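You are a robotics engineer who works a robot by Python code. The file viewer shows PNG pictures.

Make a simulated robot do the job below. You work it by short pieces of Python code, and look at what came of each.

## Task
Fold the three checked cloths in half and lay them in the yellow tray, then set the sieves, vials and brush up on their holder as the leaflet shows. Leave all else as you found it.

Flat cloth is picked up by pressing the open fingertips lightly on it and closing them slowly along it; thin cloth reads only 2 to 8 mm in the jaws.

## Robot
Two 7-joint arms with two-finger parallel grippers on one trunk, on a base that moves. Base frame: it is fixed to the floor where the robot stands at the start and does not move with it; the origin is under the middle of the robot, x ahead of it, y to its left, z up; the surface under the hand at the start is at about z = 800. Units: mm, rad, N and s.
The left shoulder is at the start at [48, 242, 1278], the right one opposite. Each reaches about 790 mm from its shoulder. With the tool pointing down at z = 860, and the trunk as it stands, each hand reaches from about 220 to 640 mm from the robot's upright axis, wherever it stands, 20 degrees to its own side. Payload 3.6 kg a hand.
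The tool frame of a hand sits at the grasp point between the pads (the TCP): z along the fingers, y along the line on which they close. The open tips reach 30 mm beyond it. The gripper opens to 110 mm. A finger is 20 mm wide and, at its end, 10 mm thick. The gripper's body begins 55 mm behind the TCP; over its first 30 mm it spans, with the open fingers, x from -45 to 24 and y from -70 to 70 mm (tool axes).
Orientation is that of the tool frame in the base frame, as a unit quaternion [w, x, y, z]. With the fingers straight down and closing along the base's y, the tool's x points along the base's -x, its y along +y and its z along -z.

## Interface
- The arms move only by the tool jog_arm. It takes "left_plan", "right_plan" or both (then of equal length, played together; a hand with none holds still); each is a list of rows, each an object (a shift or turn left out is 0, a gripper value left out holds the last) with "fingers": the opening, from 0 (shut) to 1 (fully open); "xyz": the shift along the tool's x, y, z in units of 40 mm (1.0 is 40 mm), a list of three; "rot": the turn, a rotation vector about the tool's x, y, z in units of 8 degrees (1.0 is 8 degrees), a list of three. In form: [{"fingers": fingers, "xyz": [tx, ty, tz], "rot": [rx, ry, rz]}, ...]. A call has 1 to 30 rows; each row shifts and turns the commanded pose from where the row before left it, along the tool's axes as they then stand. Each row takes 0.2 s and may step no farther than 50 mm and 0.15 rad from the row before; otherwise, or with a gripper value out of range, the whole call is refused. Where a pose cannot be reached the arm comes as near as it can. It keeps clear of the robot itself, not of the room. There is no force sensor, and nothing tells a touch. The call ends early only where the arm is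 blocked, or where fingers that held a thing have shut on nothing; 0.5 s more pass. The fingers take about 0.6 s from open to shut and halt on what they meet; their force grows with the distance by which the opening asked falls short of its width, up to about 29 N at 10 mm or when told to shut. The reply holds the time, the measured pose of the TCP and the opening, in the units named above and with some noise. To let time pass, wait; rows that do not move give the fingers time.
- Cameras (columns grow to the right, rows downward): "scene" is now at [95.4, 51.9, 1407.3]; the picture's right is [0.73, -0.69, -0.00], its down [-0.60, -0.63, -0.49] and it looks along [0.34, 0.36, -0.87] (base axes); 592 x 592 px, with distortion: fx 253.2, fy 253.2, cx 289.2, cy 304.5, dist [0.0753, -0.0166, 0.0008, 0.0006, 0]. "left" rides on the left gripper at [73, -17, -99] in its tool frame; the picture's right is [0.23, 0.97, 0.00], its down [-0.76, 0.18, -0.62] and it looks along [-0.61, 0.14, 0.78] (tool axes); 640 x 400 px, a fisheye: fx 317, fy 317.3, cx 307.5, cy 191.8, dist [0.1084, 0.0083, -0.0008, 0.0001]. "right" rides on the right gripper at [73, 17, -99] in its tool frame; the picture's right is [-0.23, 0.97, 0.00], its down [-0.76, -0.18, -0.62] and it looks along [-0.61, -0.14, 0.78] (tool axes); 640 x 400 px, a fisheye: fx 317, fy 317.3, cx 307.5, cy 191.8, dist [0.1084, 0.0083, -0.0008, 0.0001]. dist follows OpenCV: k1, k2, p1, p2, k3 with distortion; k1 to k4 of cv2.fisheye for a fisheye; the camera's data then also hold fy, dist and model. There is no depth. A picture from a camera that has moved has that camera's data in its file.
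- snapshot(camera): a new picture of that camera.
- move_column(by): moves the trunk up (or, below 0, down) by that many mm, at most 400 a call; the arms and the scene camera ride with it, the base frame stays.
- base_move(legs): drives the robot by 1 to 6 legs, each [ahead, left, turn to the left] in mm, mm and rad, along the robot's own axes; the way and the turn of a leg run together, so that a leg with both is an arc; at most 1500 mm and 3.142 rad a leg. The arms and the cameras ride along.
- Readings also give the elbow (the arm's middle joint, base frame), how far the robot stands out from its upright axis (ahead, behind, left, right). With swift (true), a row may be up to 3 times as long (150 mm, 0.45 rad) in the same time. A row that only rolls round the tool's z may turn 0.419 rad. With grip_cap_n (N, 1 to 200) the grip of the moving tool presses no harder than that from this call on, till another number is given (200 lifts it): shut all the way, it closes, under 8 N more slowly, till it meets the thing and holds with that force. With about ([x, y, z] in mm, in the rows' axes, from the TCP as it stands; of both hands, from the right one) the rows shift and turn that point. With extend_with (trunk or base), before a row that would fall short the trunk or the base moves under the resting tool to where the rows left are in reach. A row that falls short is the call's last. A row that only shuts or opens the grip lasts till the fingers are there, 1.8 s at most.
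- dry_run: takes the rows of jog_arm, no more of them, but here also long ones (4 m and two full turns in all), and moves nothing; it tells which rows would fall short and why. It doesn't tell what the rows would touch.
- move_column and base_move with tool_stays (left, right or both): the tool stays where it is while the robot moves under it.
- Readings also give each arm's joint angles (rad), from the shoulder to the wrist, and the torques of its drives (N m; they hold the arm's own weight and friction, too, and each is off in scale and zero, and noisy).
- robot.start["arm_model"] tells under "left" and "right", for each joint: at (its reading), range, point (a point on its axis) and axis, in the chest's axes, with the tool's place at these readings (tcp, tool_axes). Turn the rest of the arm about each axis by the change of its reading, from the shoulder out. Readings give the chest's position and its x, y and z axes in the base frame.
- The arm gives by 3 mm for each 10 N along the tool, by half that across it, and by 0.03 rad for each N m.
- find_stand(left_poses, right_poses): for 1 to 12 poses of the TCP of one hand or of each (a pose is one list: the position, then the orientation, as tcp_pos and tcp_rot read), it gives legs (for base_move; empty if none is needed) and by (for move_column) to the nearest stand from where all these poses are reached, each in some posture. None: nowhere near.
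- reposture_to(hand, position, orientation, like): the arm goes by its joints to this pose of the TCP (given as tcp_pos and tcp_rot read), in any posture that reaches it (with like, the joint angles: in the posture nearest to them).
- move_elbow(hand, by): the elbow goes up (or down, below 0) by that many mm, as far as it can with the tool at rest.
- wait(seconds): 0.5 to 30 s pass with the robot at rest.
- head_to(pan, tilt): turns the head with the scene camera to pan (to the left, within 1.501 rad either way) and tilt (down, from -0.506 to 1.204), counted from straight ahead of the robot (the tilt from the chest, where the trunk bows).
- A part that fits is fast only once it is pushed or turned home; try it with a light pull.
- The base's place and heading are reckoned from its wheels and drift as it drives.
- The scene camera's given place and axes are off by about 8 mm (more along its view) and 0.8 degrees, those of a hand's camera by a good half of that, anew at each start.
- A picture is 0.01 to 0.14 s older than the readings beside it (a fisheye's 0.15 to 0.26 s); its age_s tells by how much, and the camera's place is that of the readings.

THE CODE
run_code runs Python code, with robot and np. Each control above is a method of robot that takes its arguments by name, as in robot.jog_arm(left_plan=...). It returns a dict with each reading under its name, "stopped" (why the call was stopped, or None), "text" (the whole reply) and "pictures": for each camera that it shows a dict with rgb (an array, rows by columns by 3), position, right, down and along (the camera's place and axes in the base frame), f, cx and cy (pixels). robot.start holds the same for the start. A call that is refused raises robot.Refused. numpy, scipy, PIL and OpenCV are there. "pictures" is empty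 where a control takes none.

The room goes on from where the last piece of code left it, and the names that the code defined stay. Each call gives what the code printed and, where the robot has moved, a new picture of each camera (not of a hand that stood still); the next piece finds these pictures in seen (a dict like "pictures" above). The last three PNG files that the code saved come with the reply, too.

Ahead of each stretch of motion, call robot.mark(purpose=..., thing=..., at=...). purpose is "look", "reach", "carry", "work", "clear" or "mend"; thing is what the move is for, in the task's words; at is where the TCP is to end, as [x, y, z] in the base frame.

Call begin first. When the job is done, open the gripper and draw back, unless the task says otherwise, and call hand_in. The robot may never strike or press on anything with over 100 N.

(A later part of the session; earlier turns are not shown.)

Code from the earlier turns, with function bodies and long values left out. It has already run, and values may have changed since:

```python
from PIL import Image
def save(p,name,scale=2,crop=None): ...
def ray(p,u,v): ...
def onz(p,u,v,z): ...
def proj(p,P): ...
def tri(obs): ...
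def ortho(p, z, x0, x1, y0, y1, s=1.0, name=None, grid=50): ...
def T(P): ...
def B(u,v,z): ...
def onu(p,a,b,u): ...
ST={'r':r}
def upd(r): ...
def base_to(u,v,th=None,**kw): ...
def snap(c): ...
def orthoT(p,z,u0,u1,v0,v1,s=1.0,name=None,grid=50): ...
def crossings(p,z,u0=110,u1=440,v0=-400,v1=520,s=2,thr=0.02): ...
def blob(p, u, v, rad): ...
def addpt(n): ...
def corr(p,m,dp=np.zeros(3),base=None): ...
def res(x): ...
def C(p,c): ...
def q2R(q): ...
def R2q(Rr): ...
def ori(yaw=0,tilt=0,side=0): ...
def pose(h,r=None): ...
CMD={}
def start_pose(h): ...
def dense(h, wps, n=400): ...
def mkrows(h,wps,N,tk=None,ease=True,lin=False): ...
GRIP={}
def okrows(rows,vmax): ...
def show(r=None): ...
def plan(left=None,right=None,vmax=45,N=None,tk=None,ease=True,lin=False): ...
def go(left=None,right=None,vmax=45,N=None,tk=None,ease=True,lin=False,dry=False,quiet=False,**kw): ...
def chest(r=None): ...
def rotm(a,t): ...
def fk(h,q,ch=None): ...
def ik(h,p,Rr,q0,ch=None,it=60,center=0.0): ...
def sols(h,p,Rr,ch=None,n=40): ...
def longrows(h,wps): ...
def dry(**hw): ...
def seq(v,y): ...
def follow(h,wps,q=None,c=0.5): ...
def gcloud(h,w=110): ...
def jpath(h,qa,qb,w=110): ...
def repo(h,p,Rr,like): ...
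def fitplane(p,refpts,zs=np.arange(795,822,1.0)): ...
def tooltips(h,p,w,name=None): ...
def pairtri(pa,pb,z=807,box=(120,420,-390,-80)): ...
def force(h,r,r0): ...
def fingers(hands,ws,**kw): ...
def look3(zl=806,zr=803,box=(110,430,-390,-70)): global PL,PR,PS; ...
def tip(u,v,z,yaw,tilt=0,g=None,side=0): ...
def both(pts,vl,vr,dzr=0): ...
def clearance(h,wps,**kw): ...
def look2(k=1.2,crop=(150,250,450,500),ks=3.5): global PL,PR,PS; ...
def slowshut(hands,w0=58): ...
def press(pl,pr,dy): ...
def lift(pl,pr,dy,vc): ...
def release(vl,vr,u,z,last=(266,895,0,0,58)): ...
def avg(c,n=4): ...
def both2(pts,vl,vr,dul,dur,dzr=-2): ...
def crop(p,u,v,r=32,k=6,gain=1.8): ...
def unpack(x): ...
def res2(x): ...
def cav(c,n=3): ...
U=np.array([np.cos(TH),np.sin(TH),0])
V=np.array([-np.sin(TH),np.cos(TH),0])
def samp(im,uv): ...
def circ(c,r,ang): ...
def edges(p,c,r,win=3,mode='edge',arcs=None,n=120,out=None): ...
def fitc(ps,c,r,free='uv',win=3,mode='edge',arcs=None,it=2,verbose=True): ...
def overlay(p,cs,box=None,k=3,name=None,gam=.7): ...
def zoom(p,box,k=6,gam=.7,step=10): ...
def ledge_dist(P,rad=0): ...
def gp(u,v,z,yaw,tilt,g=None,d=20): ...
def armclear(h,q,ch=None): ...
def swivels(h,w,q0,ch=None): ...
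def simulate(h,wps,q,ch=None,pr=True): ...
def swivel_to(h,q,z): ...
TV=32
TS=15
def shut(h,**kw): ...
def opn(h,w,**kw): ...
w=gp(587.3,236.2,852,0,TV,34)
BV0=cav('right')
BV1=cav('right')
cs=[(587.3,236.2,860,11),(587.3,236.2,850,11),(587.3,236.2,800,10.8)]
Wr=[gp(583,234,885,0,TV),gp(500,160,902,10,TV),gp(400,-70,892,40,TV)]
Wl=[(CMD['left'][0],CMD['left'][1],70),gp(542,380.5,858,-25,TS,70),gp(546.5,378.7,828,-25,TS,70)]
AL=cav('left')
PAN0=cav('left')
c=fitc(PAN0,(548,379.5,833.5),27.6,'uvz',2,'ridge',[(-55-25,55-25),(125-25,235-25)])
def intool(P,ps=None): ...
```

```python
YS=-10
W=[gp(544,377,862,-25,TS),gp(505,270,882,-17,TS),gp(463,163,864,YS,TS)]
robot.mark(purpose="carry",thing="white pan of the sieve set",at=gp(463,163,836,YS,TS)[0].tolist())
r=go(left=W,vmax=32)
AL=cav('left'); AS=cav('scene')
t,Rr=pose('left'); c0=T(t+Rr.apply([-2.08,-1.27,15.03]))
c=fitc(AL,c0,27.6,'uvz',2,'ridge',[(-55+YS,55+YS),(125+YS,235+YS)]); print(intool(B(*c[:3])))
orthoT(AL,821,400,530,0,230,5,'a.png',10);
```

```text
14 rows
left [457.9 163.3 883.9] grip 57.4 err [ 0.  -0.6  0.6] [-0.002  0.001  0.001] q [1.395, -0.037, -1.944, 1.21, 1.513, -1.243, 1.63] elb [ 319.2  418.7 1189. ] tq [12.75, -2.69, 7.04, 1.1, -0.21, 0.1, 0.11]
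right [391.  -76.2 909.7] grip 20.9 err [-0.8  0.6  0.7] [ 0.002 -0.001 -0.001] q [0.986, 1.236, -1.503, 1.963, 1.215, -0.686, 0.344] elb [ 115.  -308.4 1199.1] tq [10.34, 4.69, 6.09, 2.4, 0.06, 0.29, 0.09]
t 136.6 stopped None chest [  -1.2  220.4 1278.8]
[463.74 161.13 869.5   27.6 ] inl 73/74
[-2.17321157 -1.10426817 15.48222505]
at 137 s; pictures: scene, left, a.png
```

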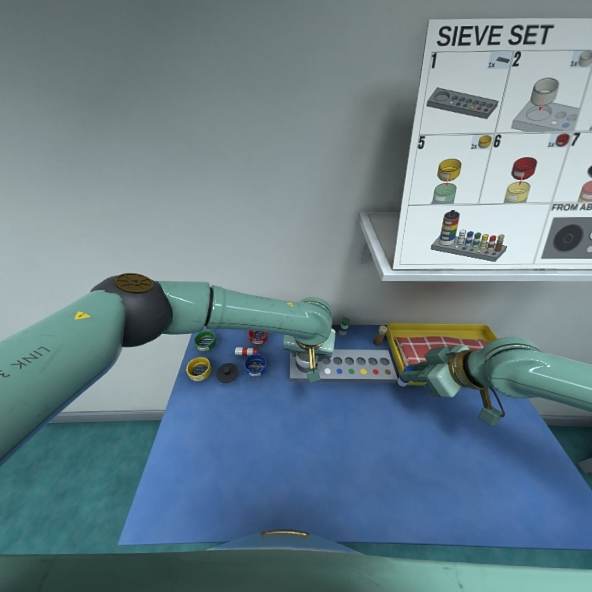

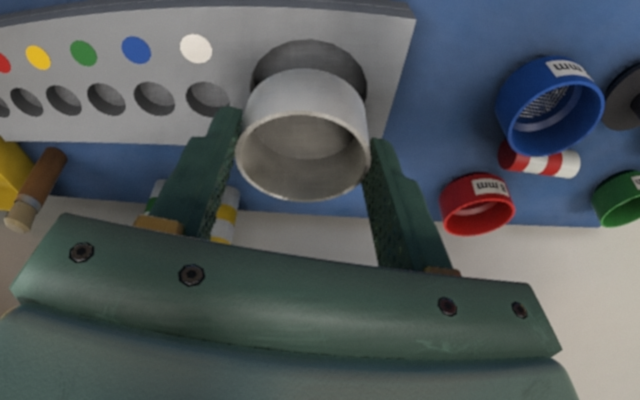

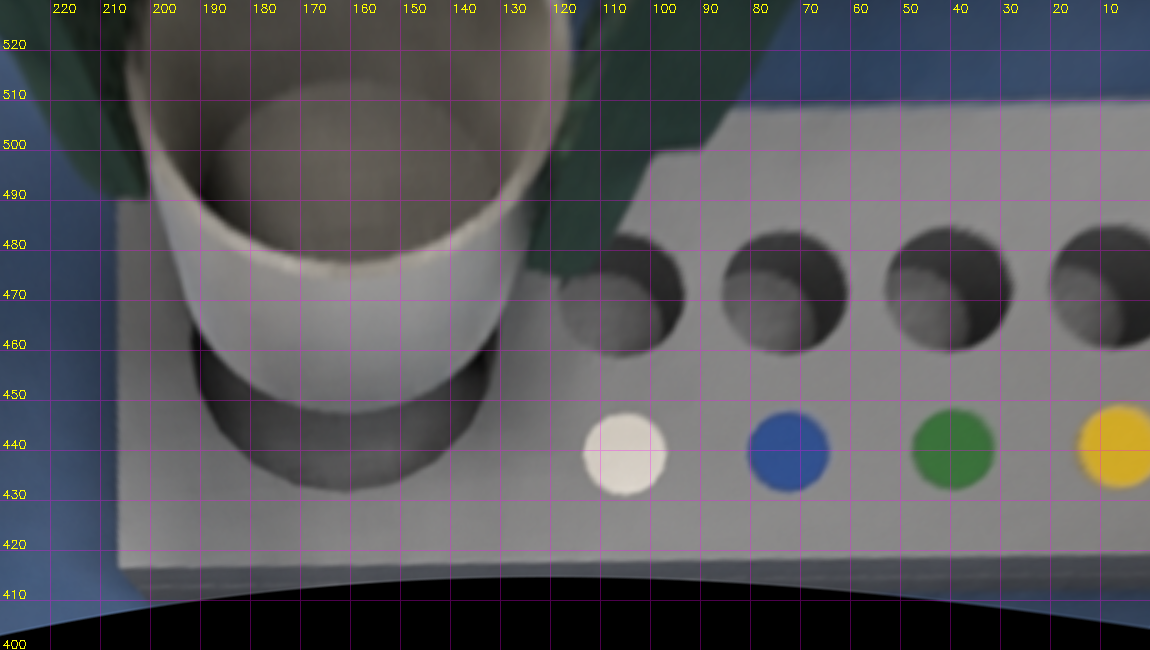

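```python
PITCH=31.9
def holderfit(p,z0,guess,ids,verbose=True):
    # guess: (u,v) of white dot at z0 ; returns z of the top and dot line
    ds=[fitc(p,(guess[0]+guess[2]*i,guess[1]-guess[3]*i,z0),8.1,'uvr',2.5,'edge',verbose=False) for i in ids]
    ds=np.array(ds); a=np.polyfit(ids,ds[:,:2],1); pit=np.linalg.norm(a[0]); cz=p['position'][2]
    z=cz-(cz-z0)*PITCH/pit; cT=np.array([p['position']@U,p['position']@V]); k=PITCH/pit
    if verbose: print('dots',ds.round(2),'pitch',pit.round(2),'z',z.round(2))
    return z,cT+(a[1]-cT)*k,a[0]*k
z,d0,dv=holderfit(AL,821,(439.3,105,0.5,32.8),[0,1,2,3]); print(z,d0,dv)
rec=fitc(AL,(460,161,z),30,'uvr',2.5,'out+',[(95,265)])
rec2=fitc(AL,(460,161,z),30,'uv',2.5,'out+',[(95,265)])
hs=[fitc(AL,(d0[0]+31+dv[0]*i,d0[1]+dv[1]*i,z),12,'uvr',2,'out+') for i in (1,2,3)]
bot=fitc(AL,(463.7,161.1,839),28.6,'uvz',2.5,'out-',[(115,245)])
bot=fitc(AL,(463.74,161.13,839),28.7,'z',2.5,'out-',[(115,245)])
```

```text
dots [[439.2  105.   821.     8.19]
 [439.57  72.3  821.     7.89]
 [440.06  39.31 821.     7.96]
 [440.45   6.32 821.     7.51]] pitch 32.91 z 825.23
825.2262733945705 [436.83824894 106.87335984] [  0.40858643 -31.89738323]
[458.92 161.39 825.23  29.32] inl 55/57
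[459.75 161.43 825.23  30.  ] inl 52/57
[467.99  75.99 825.23  11.89] inl 120/120
[468.65  44.25 825.23  11.92] inl 120/120
[469.18  12.26 825.23  11.93] inl 120/120
[461.1  161.3  845.13  28.6 ] inl 43/43
[463.74 161.13 840.79  28.7 ] inl 43/43
at 137 s; pictures: none, as the robot has not moved
```

```python
def lag(h): return float(pose(h)[0][2]-CMD[h][0][2])
tu,tv=463-3.9,163+0.3
r0=ST['r']
r=go(left=[gp(tu,tv,856,YS,TS),gp(tu,tv,845,YS,TS)],N=5,tk=[.5,1])
print('lag',lag('left'),force('left',r,r0))
if lag('left')<1.6:
    r=go(left=[gp(tu,tv,838,YS,TS)],N=3); print('lag',lag('left'),force('left',r,r0))
AL=cav('left')
overlay(AL,[],(150,0,470,240),3,'a.png');
```

```text
5 rows
left [454.2 163.6 864.5] grip 57.4 err [ 0.2 -0.6  0.2] [-0.002  0.001  0.001] q [1.353, -0.047, -1.955, 1.171, 1.478, -1.213, 1.618] elb [ 314.2  415.7 1177.1] tq [13.38, -3.21, 6.82, 1.26, -0.28, 0.0, 0.16]
right [391.  -76.4 909.5] grip 20.9 err [-0.9  0.4  0.5] [ 0.004 -0.001 -0.   ] q [0.986, 1.236, -1.503, 1.963, 1.215, -0.686, 0.344] elb [ 115.  -308.4 1199.1] tq [10.22, 4.82, 6.06, 2.51, 0.09, 0.34, 0.06]
t 137.8 stopped None chest [  -1.2  220.1 1278.8]
lag 0.18148347421879407 [ 0.4 -0.  -1.3]
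3 rows
left [454.7 164.1 857.6] grip 57.4 err [ 0.7 -0.1  0.3] [-0.002  0.001  0.001] q [1.337, -0.052, -1.957, 1.15, 1.466, -1.201, 1.606] elb [ 312.9  414.3 1171.9] tq [12.86, -3.54, 6.55, 1.35, -0.25, -0.03, 0.16]
right [391.1 -76.5 909.5] grip 20.9 err [-0.8  0.3  0.5] [ 0.004 -0.001 -0.   ] q [0.986, 1.236, -1.503, 1.963, 1.213, -0.686, 0.344] elb [ 115.  -308.4 1199.1] tq [10.16, 4.64, 6.19, 2.58, 0.12, 0.31, 0.03]
t 138.9 stopped None chest [  -1.2  220.1 1278.8]
lag 0.2814834742187031 [ 0.5  0.6 -0.1]
at 139 s; pictures: scene, left, a.png
```

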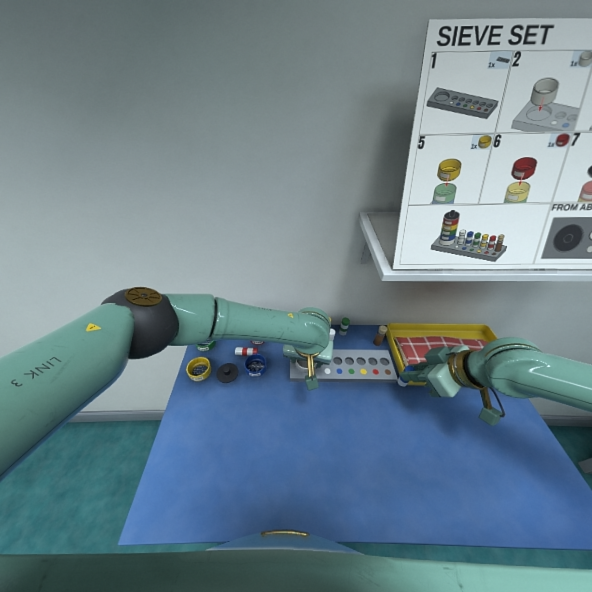

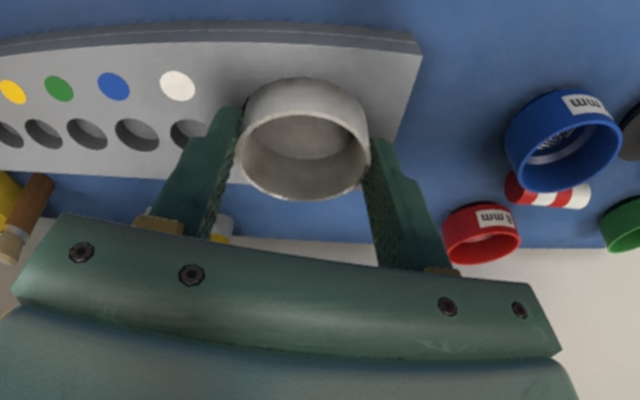

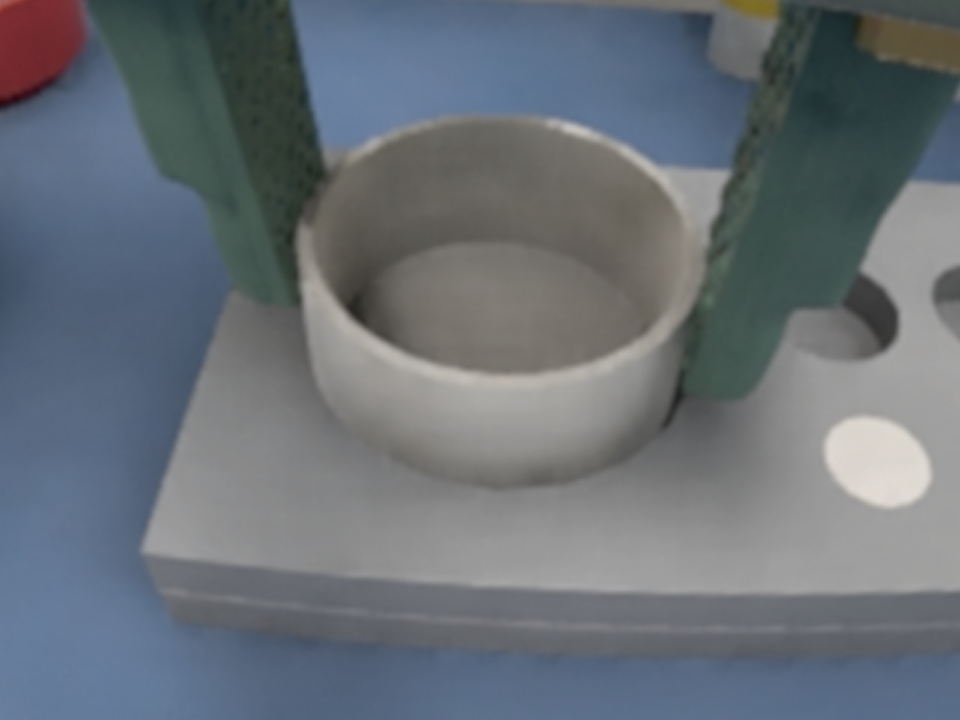

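```python
r=go(left=[gp(tu,tv,836.5,YS,TS)],N=1); print('lag',lag('left'),force('left',r,r0))
seatpose=pose('left'); PANrim=T(seatpose[0]+seatpose[1].apply([-2.15,-1.15,15.3])); print('pan rim (camera frame)',PANrim)
robot.mark(purpose="clear",thing="white pan of the sieve set",at=gp(tu,tv,870,YS,TS)[0].tolist())
r=opn('left',70)
W=[gp(tu-3,tv+1,866,YS,TS,70),gp(450,235,880,YS,TS,70),gp(454.5-9,301+1.5,864,YS,TS,70)]
robot.mark(purpose="reach",thing="blue sieve",at=gp(454.5,301,826,YS,TS)[0].tolist())
r=go(left=W,vmax=30)
AL=cav('left'); AS=cav('scene')
c=fitc(AL,(455,301,834),27.6,'uvz',4,'ridge')
cp=fitc(AL,PANrim,27.6,'uvz',4,'ridge')
overlay(AL,[c,cp],(0,0,480,240),2,'a.png')
overlay(AL,[c],(200,20,420,220),4,'b.png');
```

```text
1 rows
left [454.3 164.  857.2] grip 57.4 err [ 0.3 -0.2  1.4] [-0.002  0.001  0.001] q [1.335, -0.052, -1.958, 1.15, 1.464, -1.201, 1.607] elb [ 312.9  414.3 1171.9] tq [12.55, -3.69, 6.21, 1.07, -0.07, -0.16, 0.15]
right [391.  -76.5 909.5] grip 20.9 err [-0.9  0.3  0.5] [ 0.004 -0.001 -0.   ] q [0.986, 1.236, -1.503, 1.963, 1.215, -0.686, 0.344] elb [ 115.  -308.4 1199.1] tq [10.21, 4.66, 6.15, 2.56, 0.09, 0.34, 0.06]
t 139.2 stopped None chest [  -1.2  220.1 1278.8]
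lag 1.3814834742187259 [-0.1  1.1  1.4]
pan rim (camera frame) [460.  161.8 843. ]
left [454.7 163.7 857. ] grip 70.3 err [ 0.7 -0.5  1.2] [-0.     0.001  0.002] q [1.333, -0.054, -1.957, 1.145, 1.464, -1.199, 1.604] elb [ 312.7  413.3 1170.9] tq [12.66, -3.46, 6.52, 1.05, -0.21, 0.02, 0.13]
right [391.1 -76.5 909.4] grip 20.9 err [-0.8  0.3  0.4] [ 0.004 -0.001 -0.   ] q [0.986, 1.236, -1.503, 1.963, 1.215, -0.686, 0.344] elb [ 115.  -308.4 1199.1] tq [10.36, 4.61, 6.15, 2.67, 0.11, 0.31, 0.04]
t 139.7 stopped None chest [  -1.1  220.1 1278.8]
9 rows
left [440.8 303.6 883.7] grip 70.3 err [0.4 0.2 0.4] [-0.001 -0.003 -0.   ] q [1.449, 0.396, -2.002, 1.646, 1.353, -1.183, 1.663] elb [ 312.7  553.5 1207.1] tq [12.14, -1.47, 7.19, 1.49, -0.19, -0.09, 0.15]
right [391.1 -76.5 909.5] grip 20.9 err [-0.8  0.3  0.5] [ 0.004 -0.001 -0.   ] q [0.986, 1.234, -1.503, 1.96, 1.213, -0.684, 0.344] elb [ 114.8 -308.2 1200. ] tq [10.11, 4.69, 6.07, 2.57, 0.15, 0.37, 0.03]
t 142.1 stopped None chest [  -1.3  220.  1279.6]
[455.19 300.07 832.59  27.6 ] inl 98/109
[460.54 163.64 845.32  27.6 ] inl 110/119
at 142 s; pictures: scene, left, a.png, b.png
```

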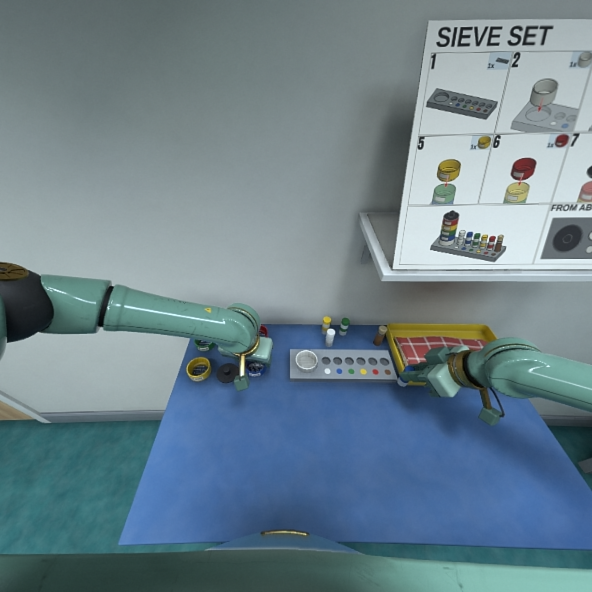

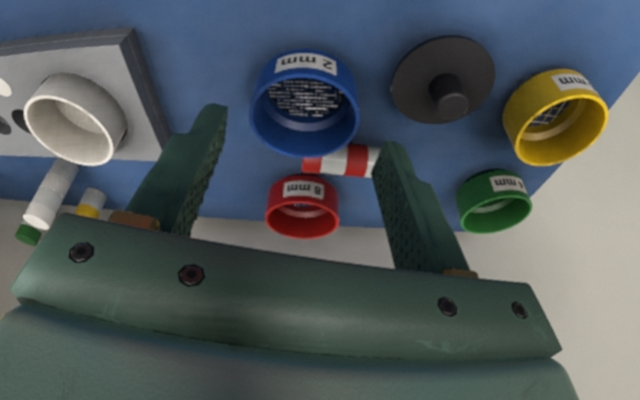

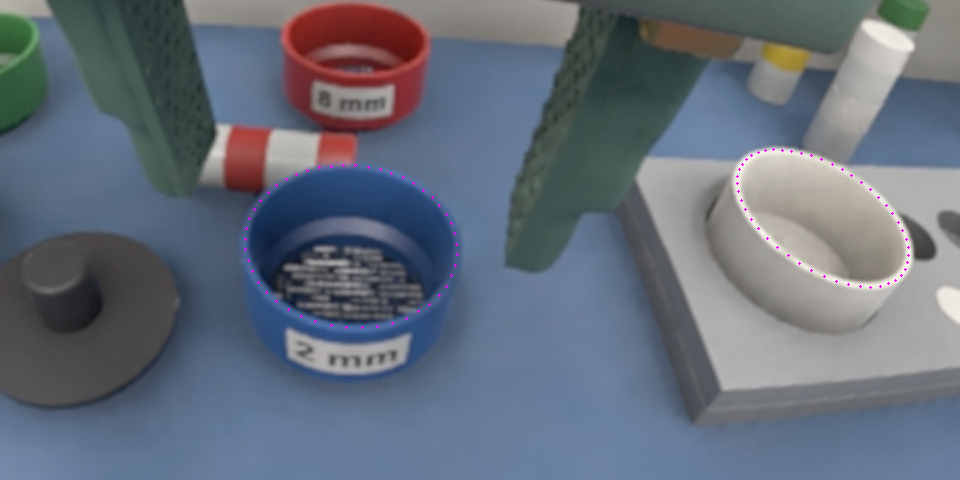

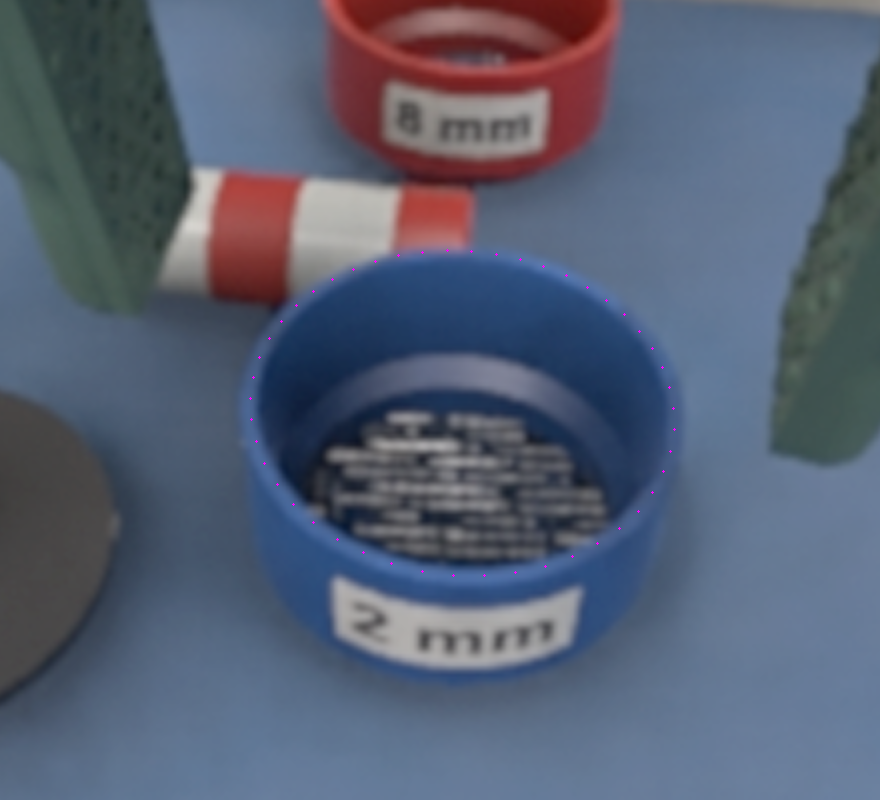

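```python
ARC=lambda y:[(-55+y,55+y),(125+y,235+y)]
def picksieve(name,u,v,z,yaw=YS):
    w=gp(u,v,z,yaw,TS,70)
    robot.mark(purpose="reach",thing=name,at=w[0].tolist())
    r=go(left=[w],vmax=14,quiet=True)
    r=shut('left',grip_cap_n=15)
    p=cav('left'); c=fitc(p,(u,v-1.2,z+7),27.6,'uvz',3,'ridge',ARC(yaw)); print('in tool',intool(B(*c[:3])).round(2))
    return p,c
p,c=picksieve("blue sieve",455.2,301.2,826)
BLUE0=p; held=intool(B(*c[:3]))
if 55<ST['r']['left_grip_width']<60:
    # hover: rim 30+12 above the pan's rim
    zh=843+42-7
    W=[gp(455,298,856,YS,TS),gp(457,245,zh+3,YS,TS),gp(tu,tv,zh,YS,TS)]
    robot.mark(purpose="carry",thing="blue sieve",at=gp(tu,tv,860,YS,TS)[0].tolist())
    r=go(left=W,vmax=28)
    AL=cav('left'); AR=cav('right'); AS=cav('scene')
    t,Rr=pose('left'); ch_=fitc(AL,T(t+Rr.apply(held)),27.6,'uvz',2,'ridge',ARC(YS)); print(intool(B(*ch_[:3])).round(2))
    cl=fitc(AL,PANrim,27.6,'uv',2.5,'ridge',[(100+YS,260+YS)])
    overlay(AL,[ch_,cl],(200,0,420,220),4,'a.png')
    overlay(AR,[],(400,100,540,215),7,'b.png')
```

```text
left [450.8 302.2 846. ] grip 56.4 err [0.7 0.1 0.7] [-0.003 -0.003  0.002] q [1.361, 0.351, -1.998, 1.504, 1.304, -1.11, 1.59] elb [ 309.1  540.  1180.9] tq [11.7, -2.47, 6.38, 2.03, -0.09, 0.09, 0.17]
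right [391.  -76.4 909.6] grip 20.9 err [-0.9  0.4  0.6] [ 0.002 -0.001 -0.001] q [0.986, 1.234, -1.503, 1.96, 1.213, -0.684, 0.344] elb [ 114.8 -308.2 1200. ] tq [10.29, 4.64, 6.14, 2.66, 0.1, 0.33, 0.05]
t 144.4 stopped None chest [  -1.4  220.3 1279.6]
[456.77 300.96 832.5   27.6 ] inl 51/72
in tool [-2.38 -0.21 14.64]
9 rows
left [454.3 163.8 898.5] grip 56.4 err [ 0.3 -0.4  1.2] [-0.002  0.001 -0.001] q [1.414, -0.016, -1.92, 1.26, 1.527, -1.283, 1.656] elb [ 322.1  425.4 1197.1] tq [13.36, -2.68, 7.05, 1.33, -0.24, 0.03, 0.09]
right [391.  -76.2 909.6] grip 20.9 err [-0.8  0.6  0.6] [ 0.004 -0.001 -0.   ] q [0.986, 1.234, -1.503, 1.96, 1.213, -0.684, 0.344] elb [ 114.8 -308.2 1200. ] tq [10.07, 4.94, 6.2, 2.71, 0.07, 0.26, 0.1]
t 146.8 stopped None chest [  -1.3  220.4 1279.6]
[460.53 162.7  884.97  27.6 ] inl 40/61
[-2.59  0.02 14.69]
[460.03 162.   843.    27.6 ] inl 52/53
at 147 s; pictures: scene, left, a.png, b.png
```

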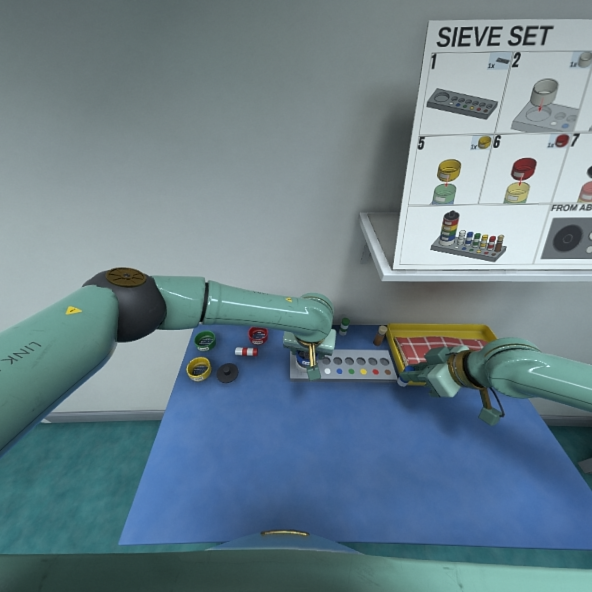

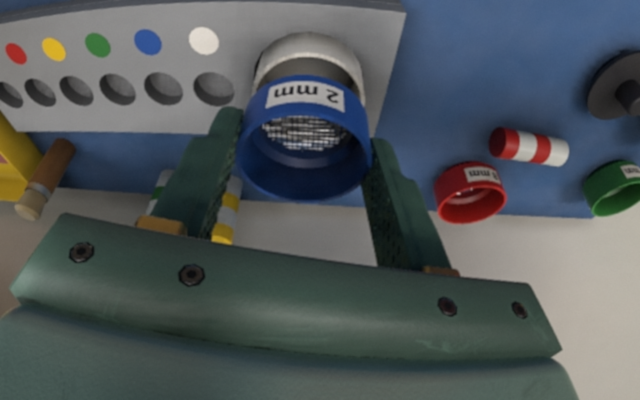

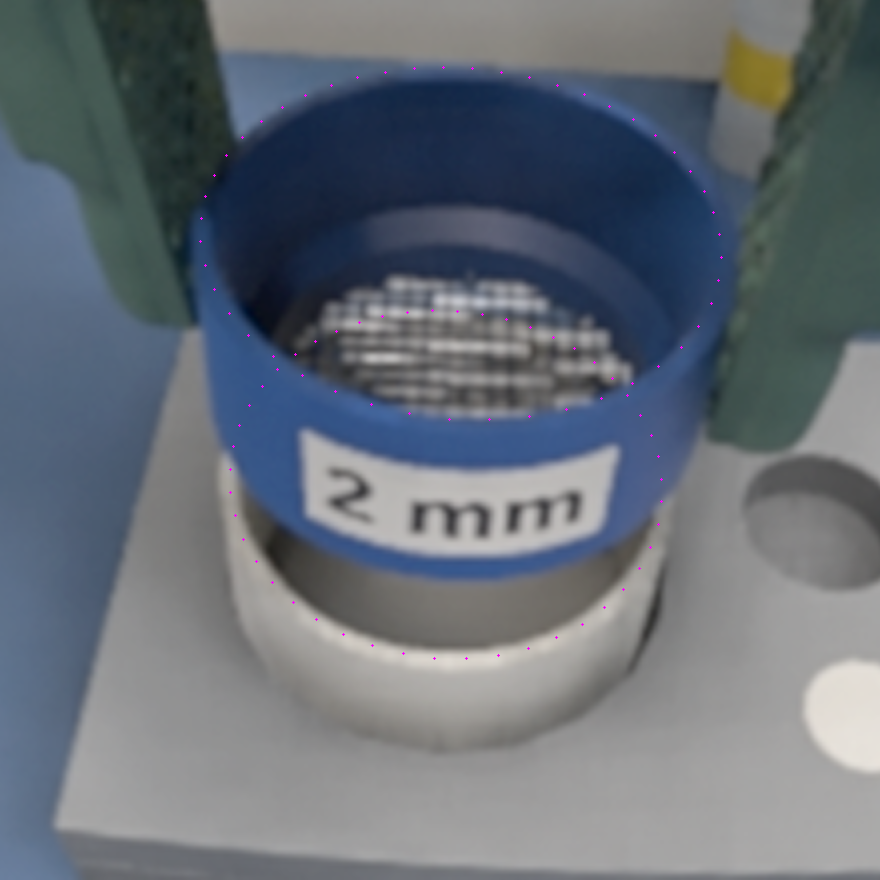

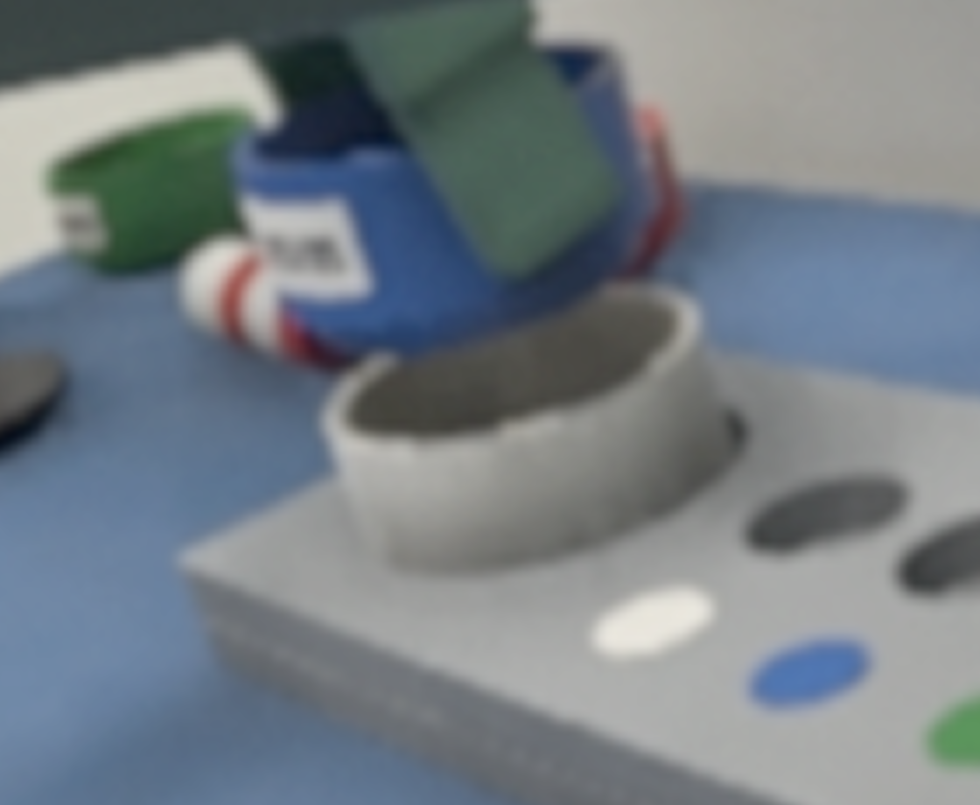

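```python
r0=ST['r']
r=go(left=[gp(tu,tv+0.3,zh-15.5,YS,TS)],N=4,quiet=True); print('lag',lag('left'),force('left',r,r0),T(pose('left')[0]))
if lag('left')<1.8:
    r=go(left=[gp(tu,tv+0.3,zh-21.5,YS,TS)],N=3); print('lag',lag('left'),force('left',r,r0))
AL=cav('left'); AR=cav('right')
overlay(AL,[],(200,0,420,220),4,'a.png')
overlay(AR,[],(400,100,540,215),7,'b.png');
```

```text
lag 0.6814834742186804 [-0.4  0.9  1.1] [454.3 164.7 882.5]
3 rows
left [454.4 164.2 878.3] grip 56.4 err [ 0.4 -0.3  2.5] [-0.002  0.001 -0.001] q [1.37, -0.03, -1.929, 1.21, 1.491, -1.25, 1.632] elb [ 317.6  420.3 1183. ] tq [11.73, -3.21, 6.5, 0.67, -0.12, -0.09, 0.06]
right [391.  -76.4 909.6] grip 20.9 err [-0.9  0.4  0.6] [ 0.004 -0.001 -0.   ] q [0.986, 1.234, -1.503, 1.96, 1.213, -0.684, 0.344] elb [ 114.8 -308.2 1200. ] tq [10.13, 4.45, 6.11, 2.48, 0.13, 0.35, 0.04]
t 148.5 stopped None chest [  -1.5  220.2 1279.6]
lag 2.481483474218635 [-2.6  2.9  6. ]
at 149 s; pictures: scene, left, a.png, b.png
```

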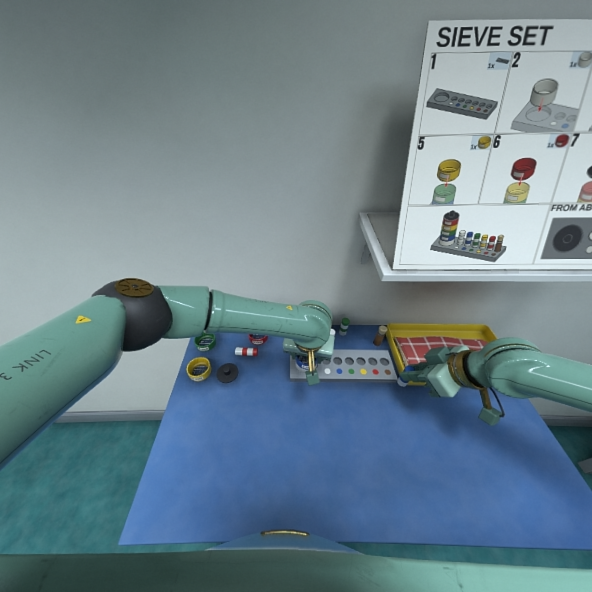

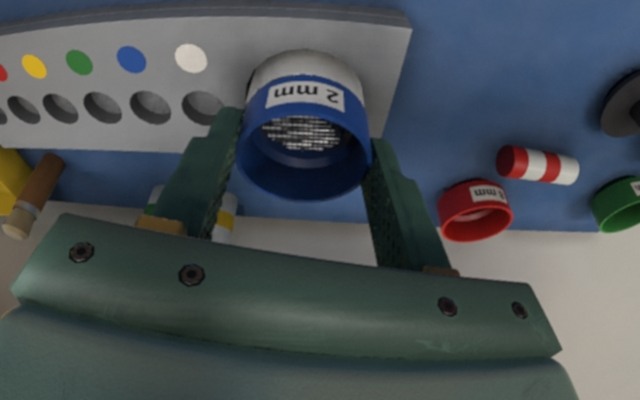

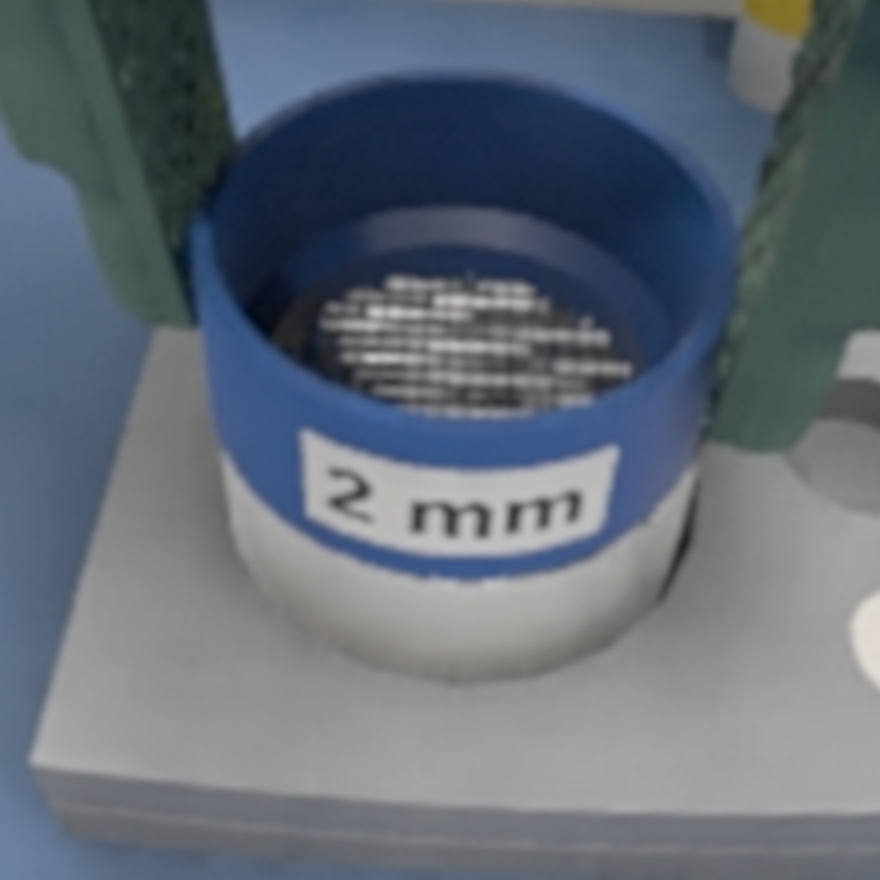

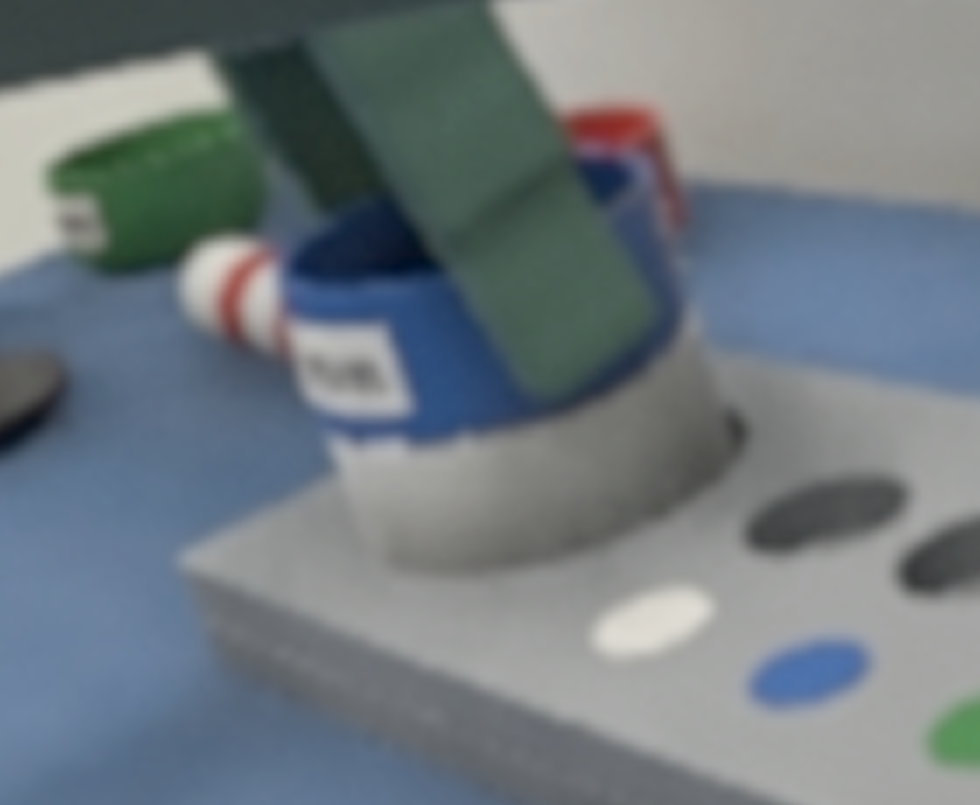

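```python
def leave_and_go(name,zs,nxt,u,v,yaw=YS,g=70,zpre=864):
    # zs: grasp height at the seat
    robot.mark(purpose="clear",thing=name,at=gp(tu,tv,zs+30,YS,TS)[0].tolist())
    r=upd(robot.jog_arm(left_plan=[{'fingers':70/110}])); GRIP['left']=70
    back=(zpre-826)*np.tan(np.radians(TS))
    W=[gp(tu-3,tv+1,zs+30,YS,TS,70),gp(tu+(u-tu)*.25-5,tv+85,max(zs+38,885),YS,TS,(70+g)/2),gp(u-back*np.cos(np.radians(yaw)),v-back*np.sin(np.radians(yaw)),zpre,yaw,TS,g)]
    robot.mark(purpose="reach",thing=nxt,at=gp(u,v,826,yaw,TS)[0].tolist())
    return go(left=W,vmax=36)
zs=zh-21.5+2
r=leave_and_go("blue sieve",zs,"green sieve",535,453)
AL=cav('left'); AS=cav('scene')
c=fitc(AL,(535,453,833),27.6,'uvz',4,'ridge')
c2=fitc(AL,c[:3],28.9,'uvz',2,[0,1,-1.0],[(-100+YS,100+YS)])
overlay(AL,[c,c2],(200,20,420,220),4,'b.png');
```

```text
14 rows
left [520.6 456.1 884.1] grip 70.6 err [0.7 0.5 0.8] [-0.006  0.002  0.001] q [1.419, 0.661, -1.909, 1.4, 1.531, -1.012, 1.021] elb [ 278.1  628.6 1208.9] tq [13.28, -1.17, 7.42, 0.55, -0.11, 0.0, 0.03]
right [391.  -76.3 909.6] grip 20.9 err [-0.9  0.5  0.6] [ 0.002 -0.001 -0.001] q [0.986, 1.236, -1.503, 1.962, 1.213, -0.686, 0.344] elb [ 114.9 -308.2 1199. ] tq [10.17, 4.27, 6.07, 2.64, 0.03, 0.3, 0.07]
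t 152.4 stopped None chest [  -1.3  220.5 1279. ]
[536.76 454.32 832.17  27.6 ] inl 112/116
[537.26 454.11 831.28  28.9 ] inl 67/67
at 152 s; pictures: scene, left, b.png
```

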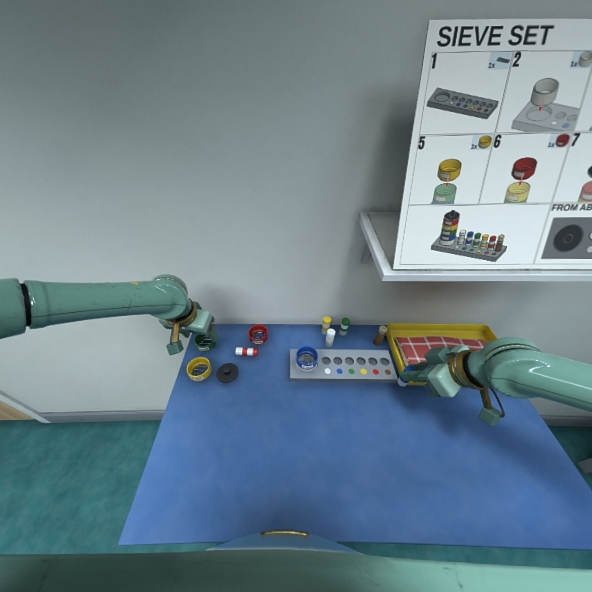

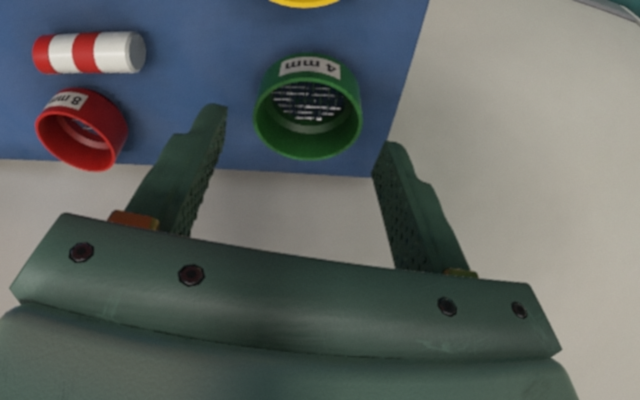

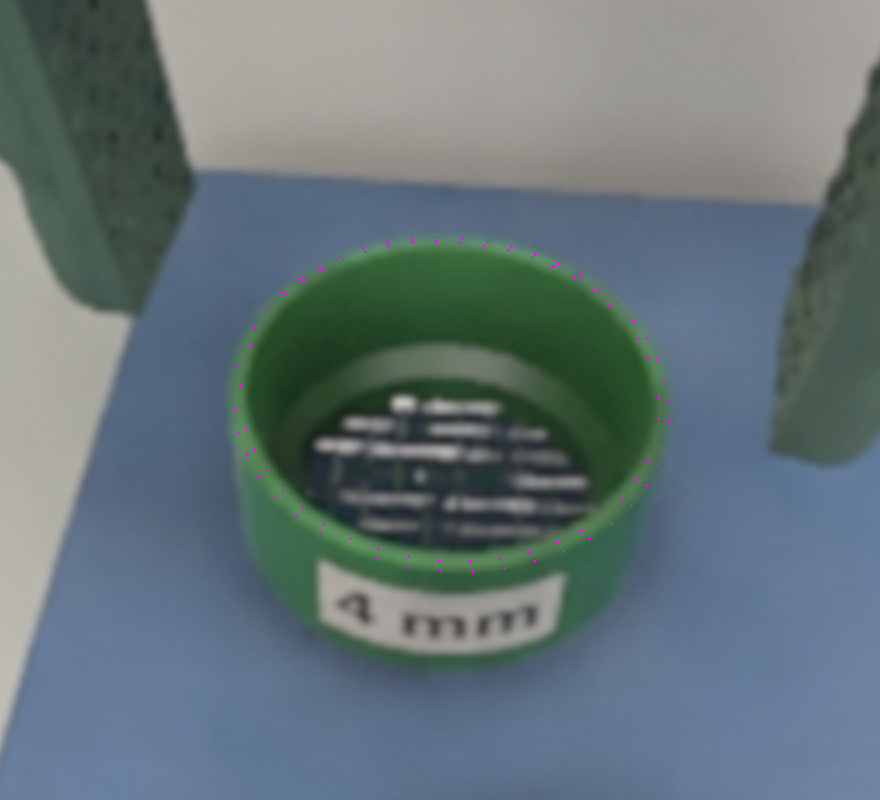

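```python
def carrysieve(name,u,v,z,lowrim,via=None):
    global AL,AR,AS,zh,ch_,cl
    p,c=picksieve(name,u,v,z); held=intool(B(*c[:3]))
    if not 55<ST['r']['left_grip_width']<60: return
    zh=lowrim+42-7
    W=[gp(u-2,v-1,z+32,YS,TS),gp(*(via or (tu+(u-tu)*.3,tv+85)),zh+3,YS,TS),gp(tu,tv,zh,YS,TS)]
    robot.mark(purpose="carry",thing=name,at=gp(tu,tv,zh-20,YS,TS)[0].tolist())
    r=go(left=W,vmax=34)
    AL=cav('left'); AR=cav('right'); AS=cav('scene')
    t,Rr=pose('left'); ch_=fitc(AL,T(t+Rr.apply(held)),27.6,'uvz',2,'ridge',ARC(YS)); print('in tool',intool(B(*ch_[:3])).round(2))
    cl=fitc(AL,(460,162,lowrim),27.6,'uv',2.5,'ridge',[(100+YS,260+YS)])
    print('correction',(cl-ch_)[:2].round(2))
    overlay(AL,[ch_,cl],(200,0,420,220),4,'a.png')
    overlay(AR,[],(400,100,540,215),7,'b.png')
carrysieve("green sieve",536.8,455.4,825.5,864.8)
```

```text
left [531.7 456.1 845.4] grip 56.6 err [ 0.  -0.1  0.6] [-0.005 -0.002  0.001] q [1.342, 0.579, -1.918, 1.227, 1.531, -0.916, 0.923] elb [ 283.8  606.4 1186. ] tq [13.08, -1.02, 6.72, 0.14, -0.09, 0.05, 0.1]
right [390.9 -76.4 909.6] grip 20.9 err [-1.   0.5  0.6] [ 0.005 -0.002 -0.002] q [0.986, 1.234, -1.503, 1.96, 1.213, -0.684, 0.344] elb [ 114.8 -308.2 1200. ] tq [10.11, 4.64, 6.26, 2.35, 0.09, 0.33, 0.05]
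t 154.5 stopped None chest [  -1.6  220.2 1279.6]
[536.93 454.16 832.75  27.6 ] inl 66/72
in tool [-1.98 -1.   13.64]
16 rows
left [454.4 164.4 920. ] grip 56.4 err [0.4 0.2 0.9] [ 0.     0.001 -0.   ] q [1.475, -0.002, -1.923, 1.318, 1.574, -1.306, 1.686] elb [ 327.1  429.  1214. ] tq [13.45, -2.11, 7.25, 1.12, -0.27, 0.04, 0.1]
right [391.  -76.3 909.5] grip 20.9 err [-0.9  0.5  0.5] [ 0.005 -0.003  0.001] q [0.988, 1.237, -1.503, 1.963, 1.215, -0.688, 0.344] elb [ 114.9 -308.4 1198.9] tq [10.22, 4.96, 6.23, 2.48, 0.07, 0.26, 0.08]
t 158.2 stopped None chest [  -1.1  220.2 1278.7]
[457.74 162.34 909.29  27.6 ] inl 67/74
in tool [-0.77 -1.46 11.29]
[459.32 162.17 864.8   27.6 ] inl 33/39
correction [ 1.58 -0.16]
at 158 s; pictures: scene, left, a.png, b.png
```

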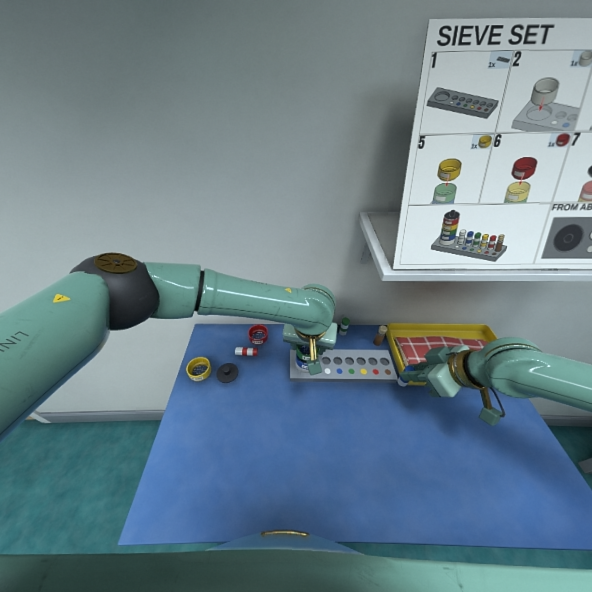

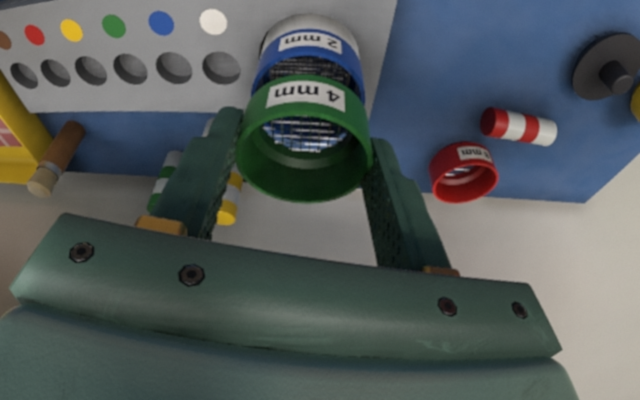

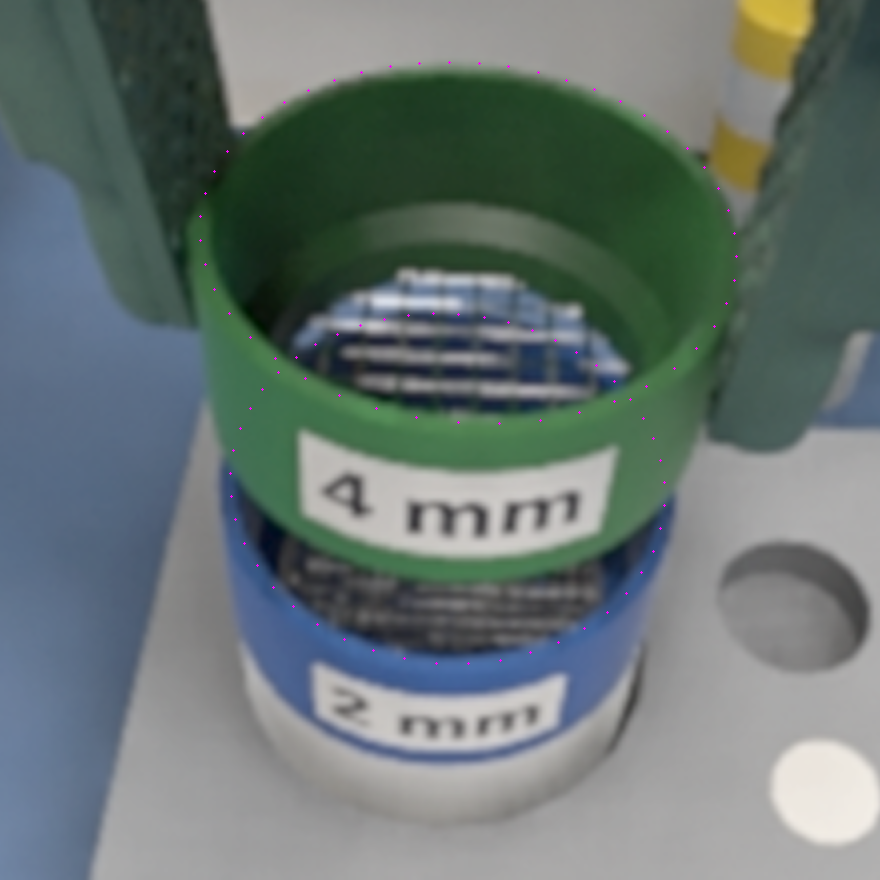

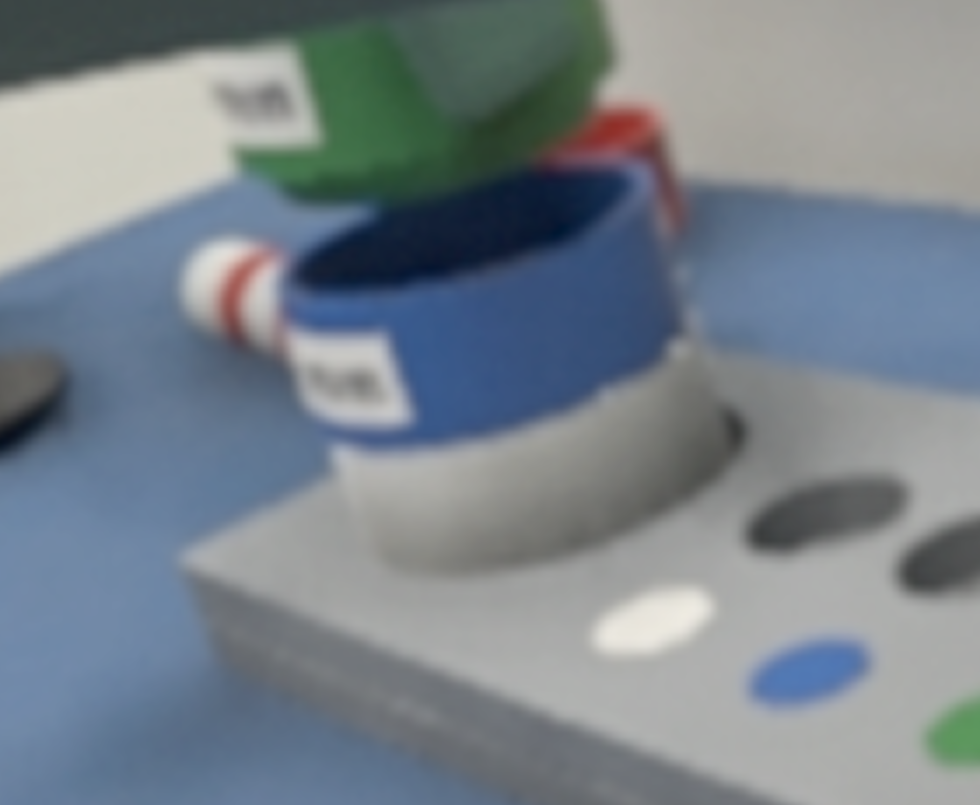

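```python
def seat(du=0,dv=0,d1=16.5,d2=23):
    global AL,AR,zs
    r0=ST['r']
    r=go(left=[gp(tu+du,tv+dv,zh-d1,YS,TS)],N=4,quiet=True); print('lag',round(lag('left'),1),force('left',r,r0),T(pose('left')[0]))
    if lag('left')<1.9:
        r=go(left=[gp(tu+du,tv+dv,zh-d2,YS,TS)],N=3,quiet=True); print('lag',round(lag('left'),1),force('left',r,r0),T(pose('left')[0]))
    zs=pose('left')[0][2]-19.3
    AL=cav('left'); AR=cav('right')
    overlay(AL,[],(200,0,420,220),4,'a.png')
    overlay(AR,[],(400,100,540,215),7,'b.png')
seat(0.4,0)
```

```text
lag 0.3 [-0.6  1.6  1.3] [455.4 164.7 902.9]
lag 4.9 [-0.5  3.5 11.8] [455.4 164.2 901. ]
at 160 s; pictures: scene, left, a.png, b.png
```

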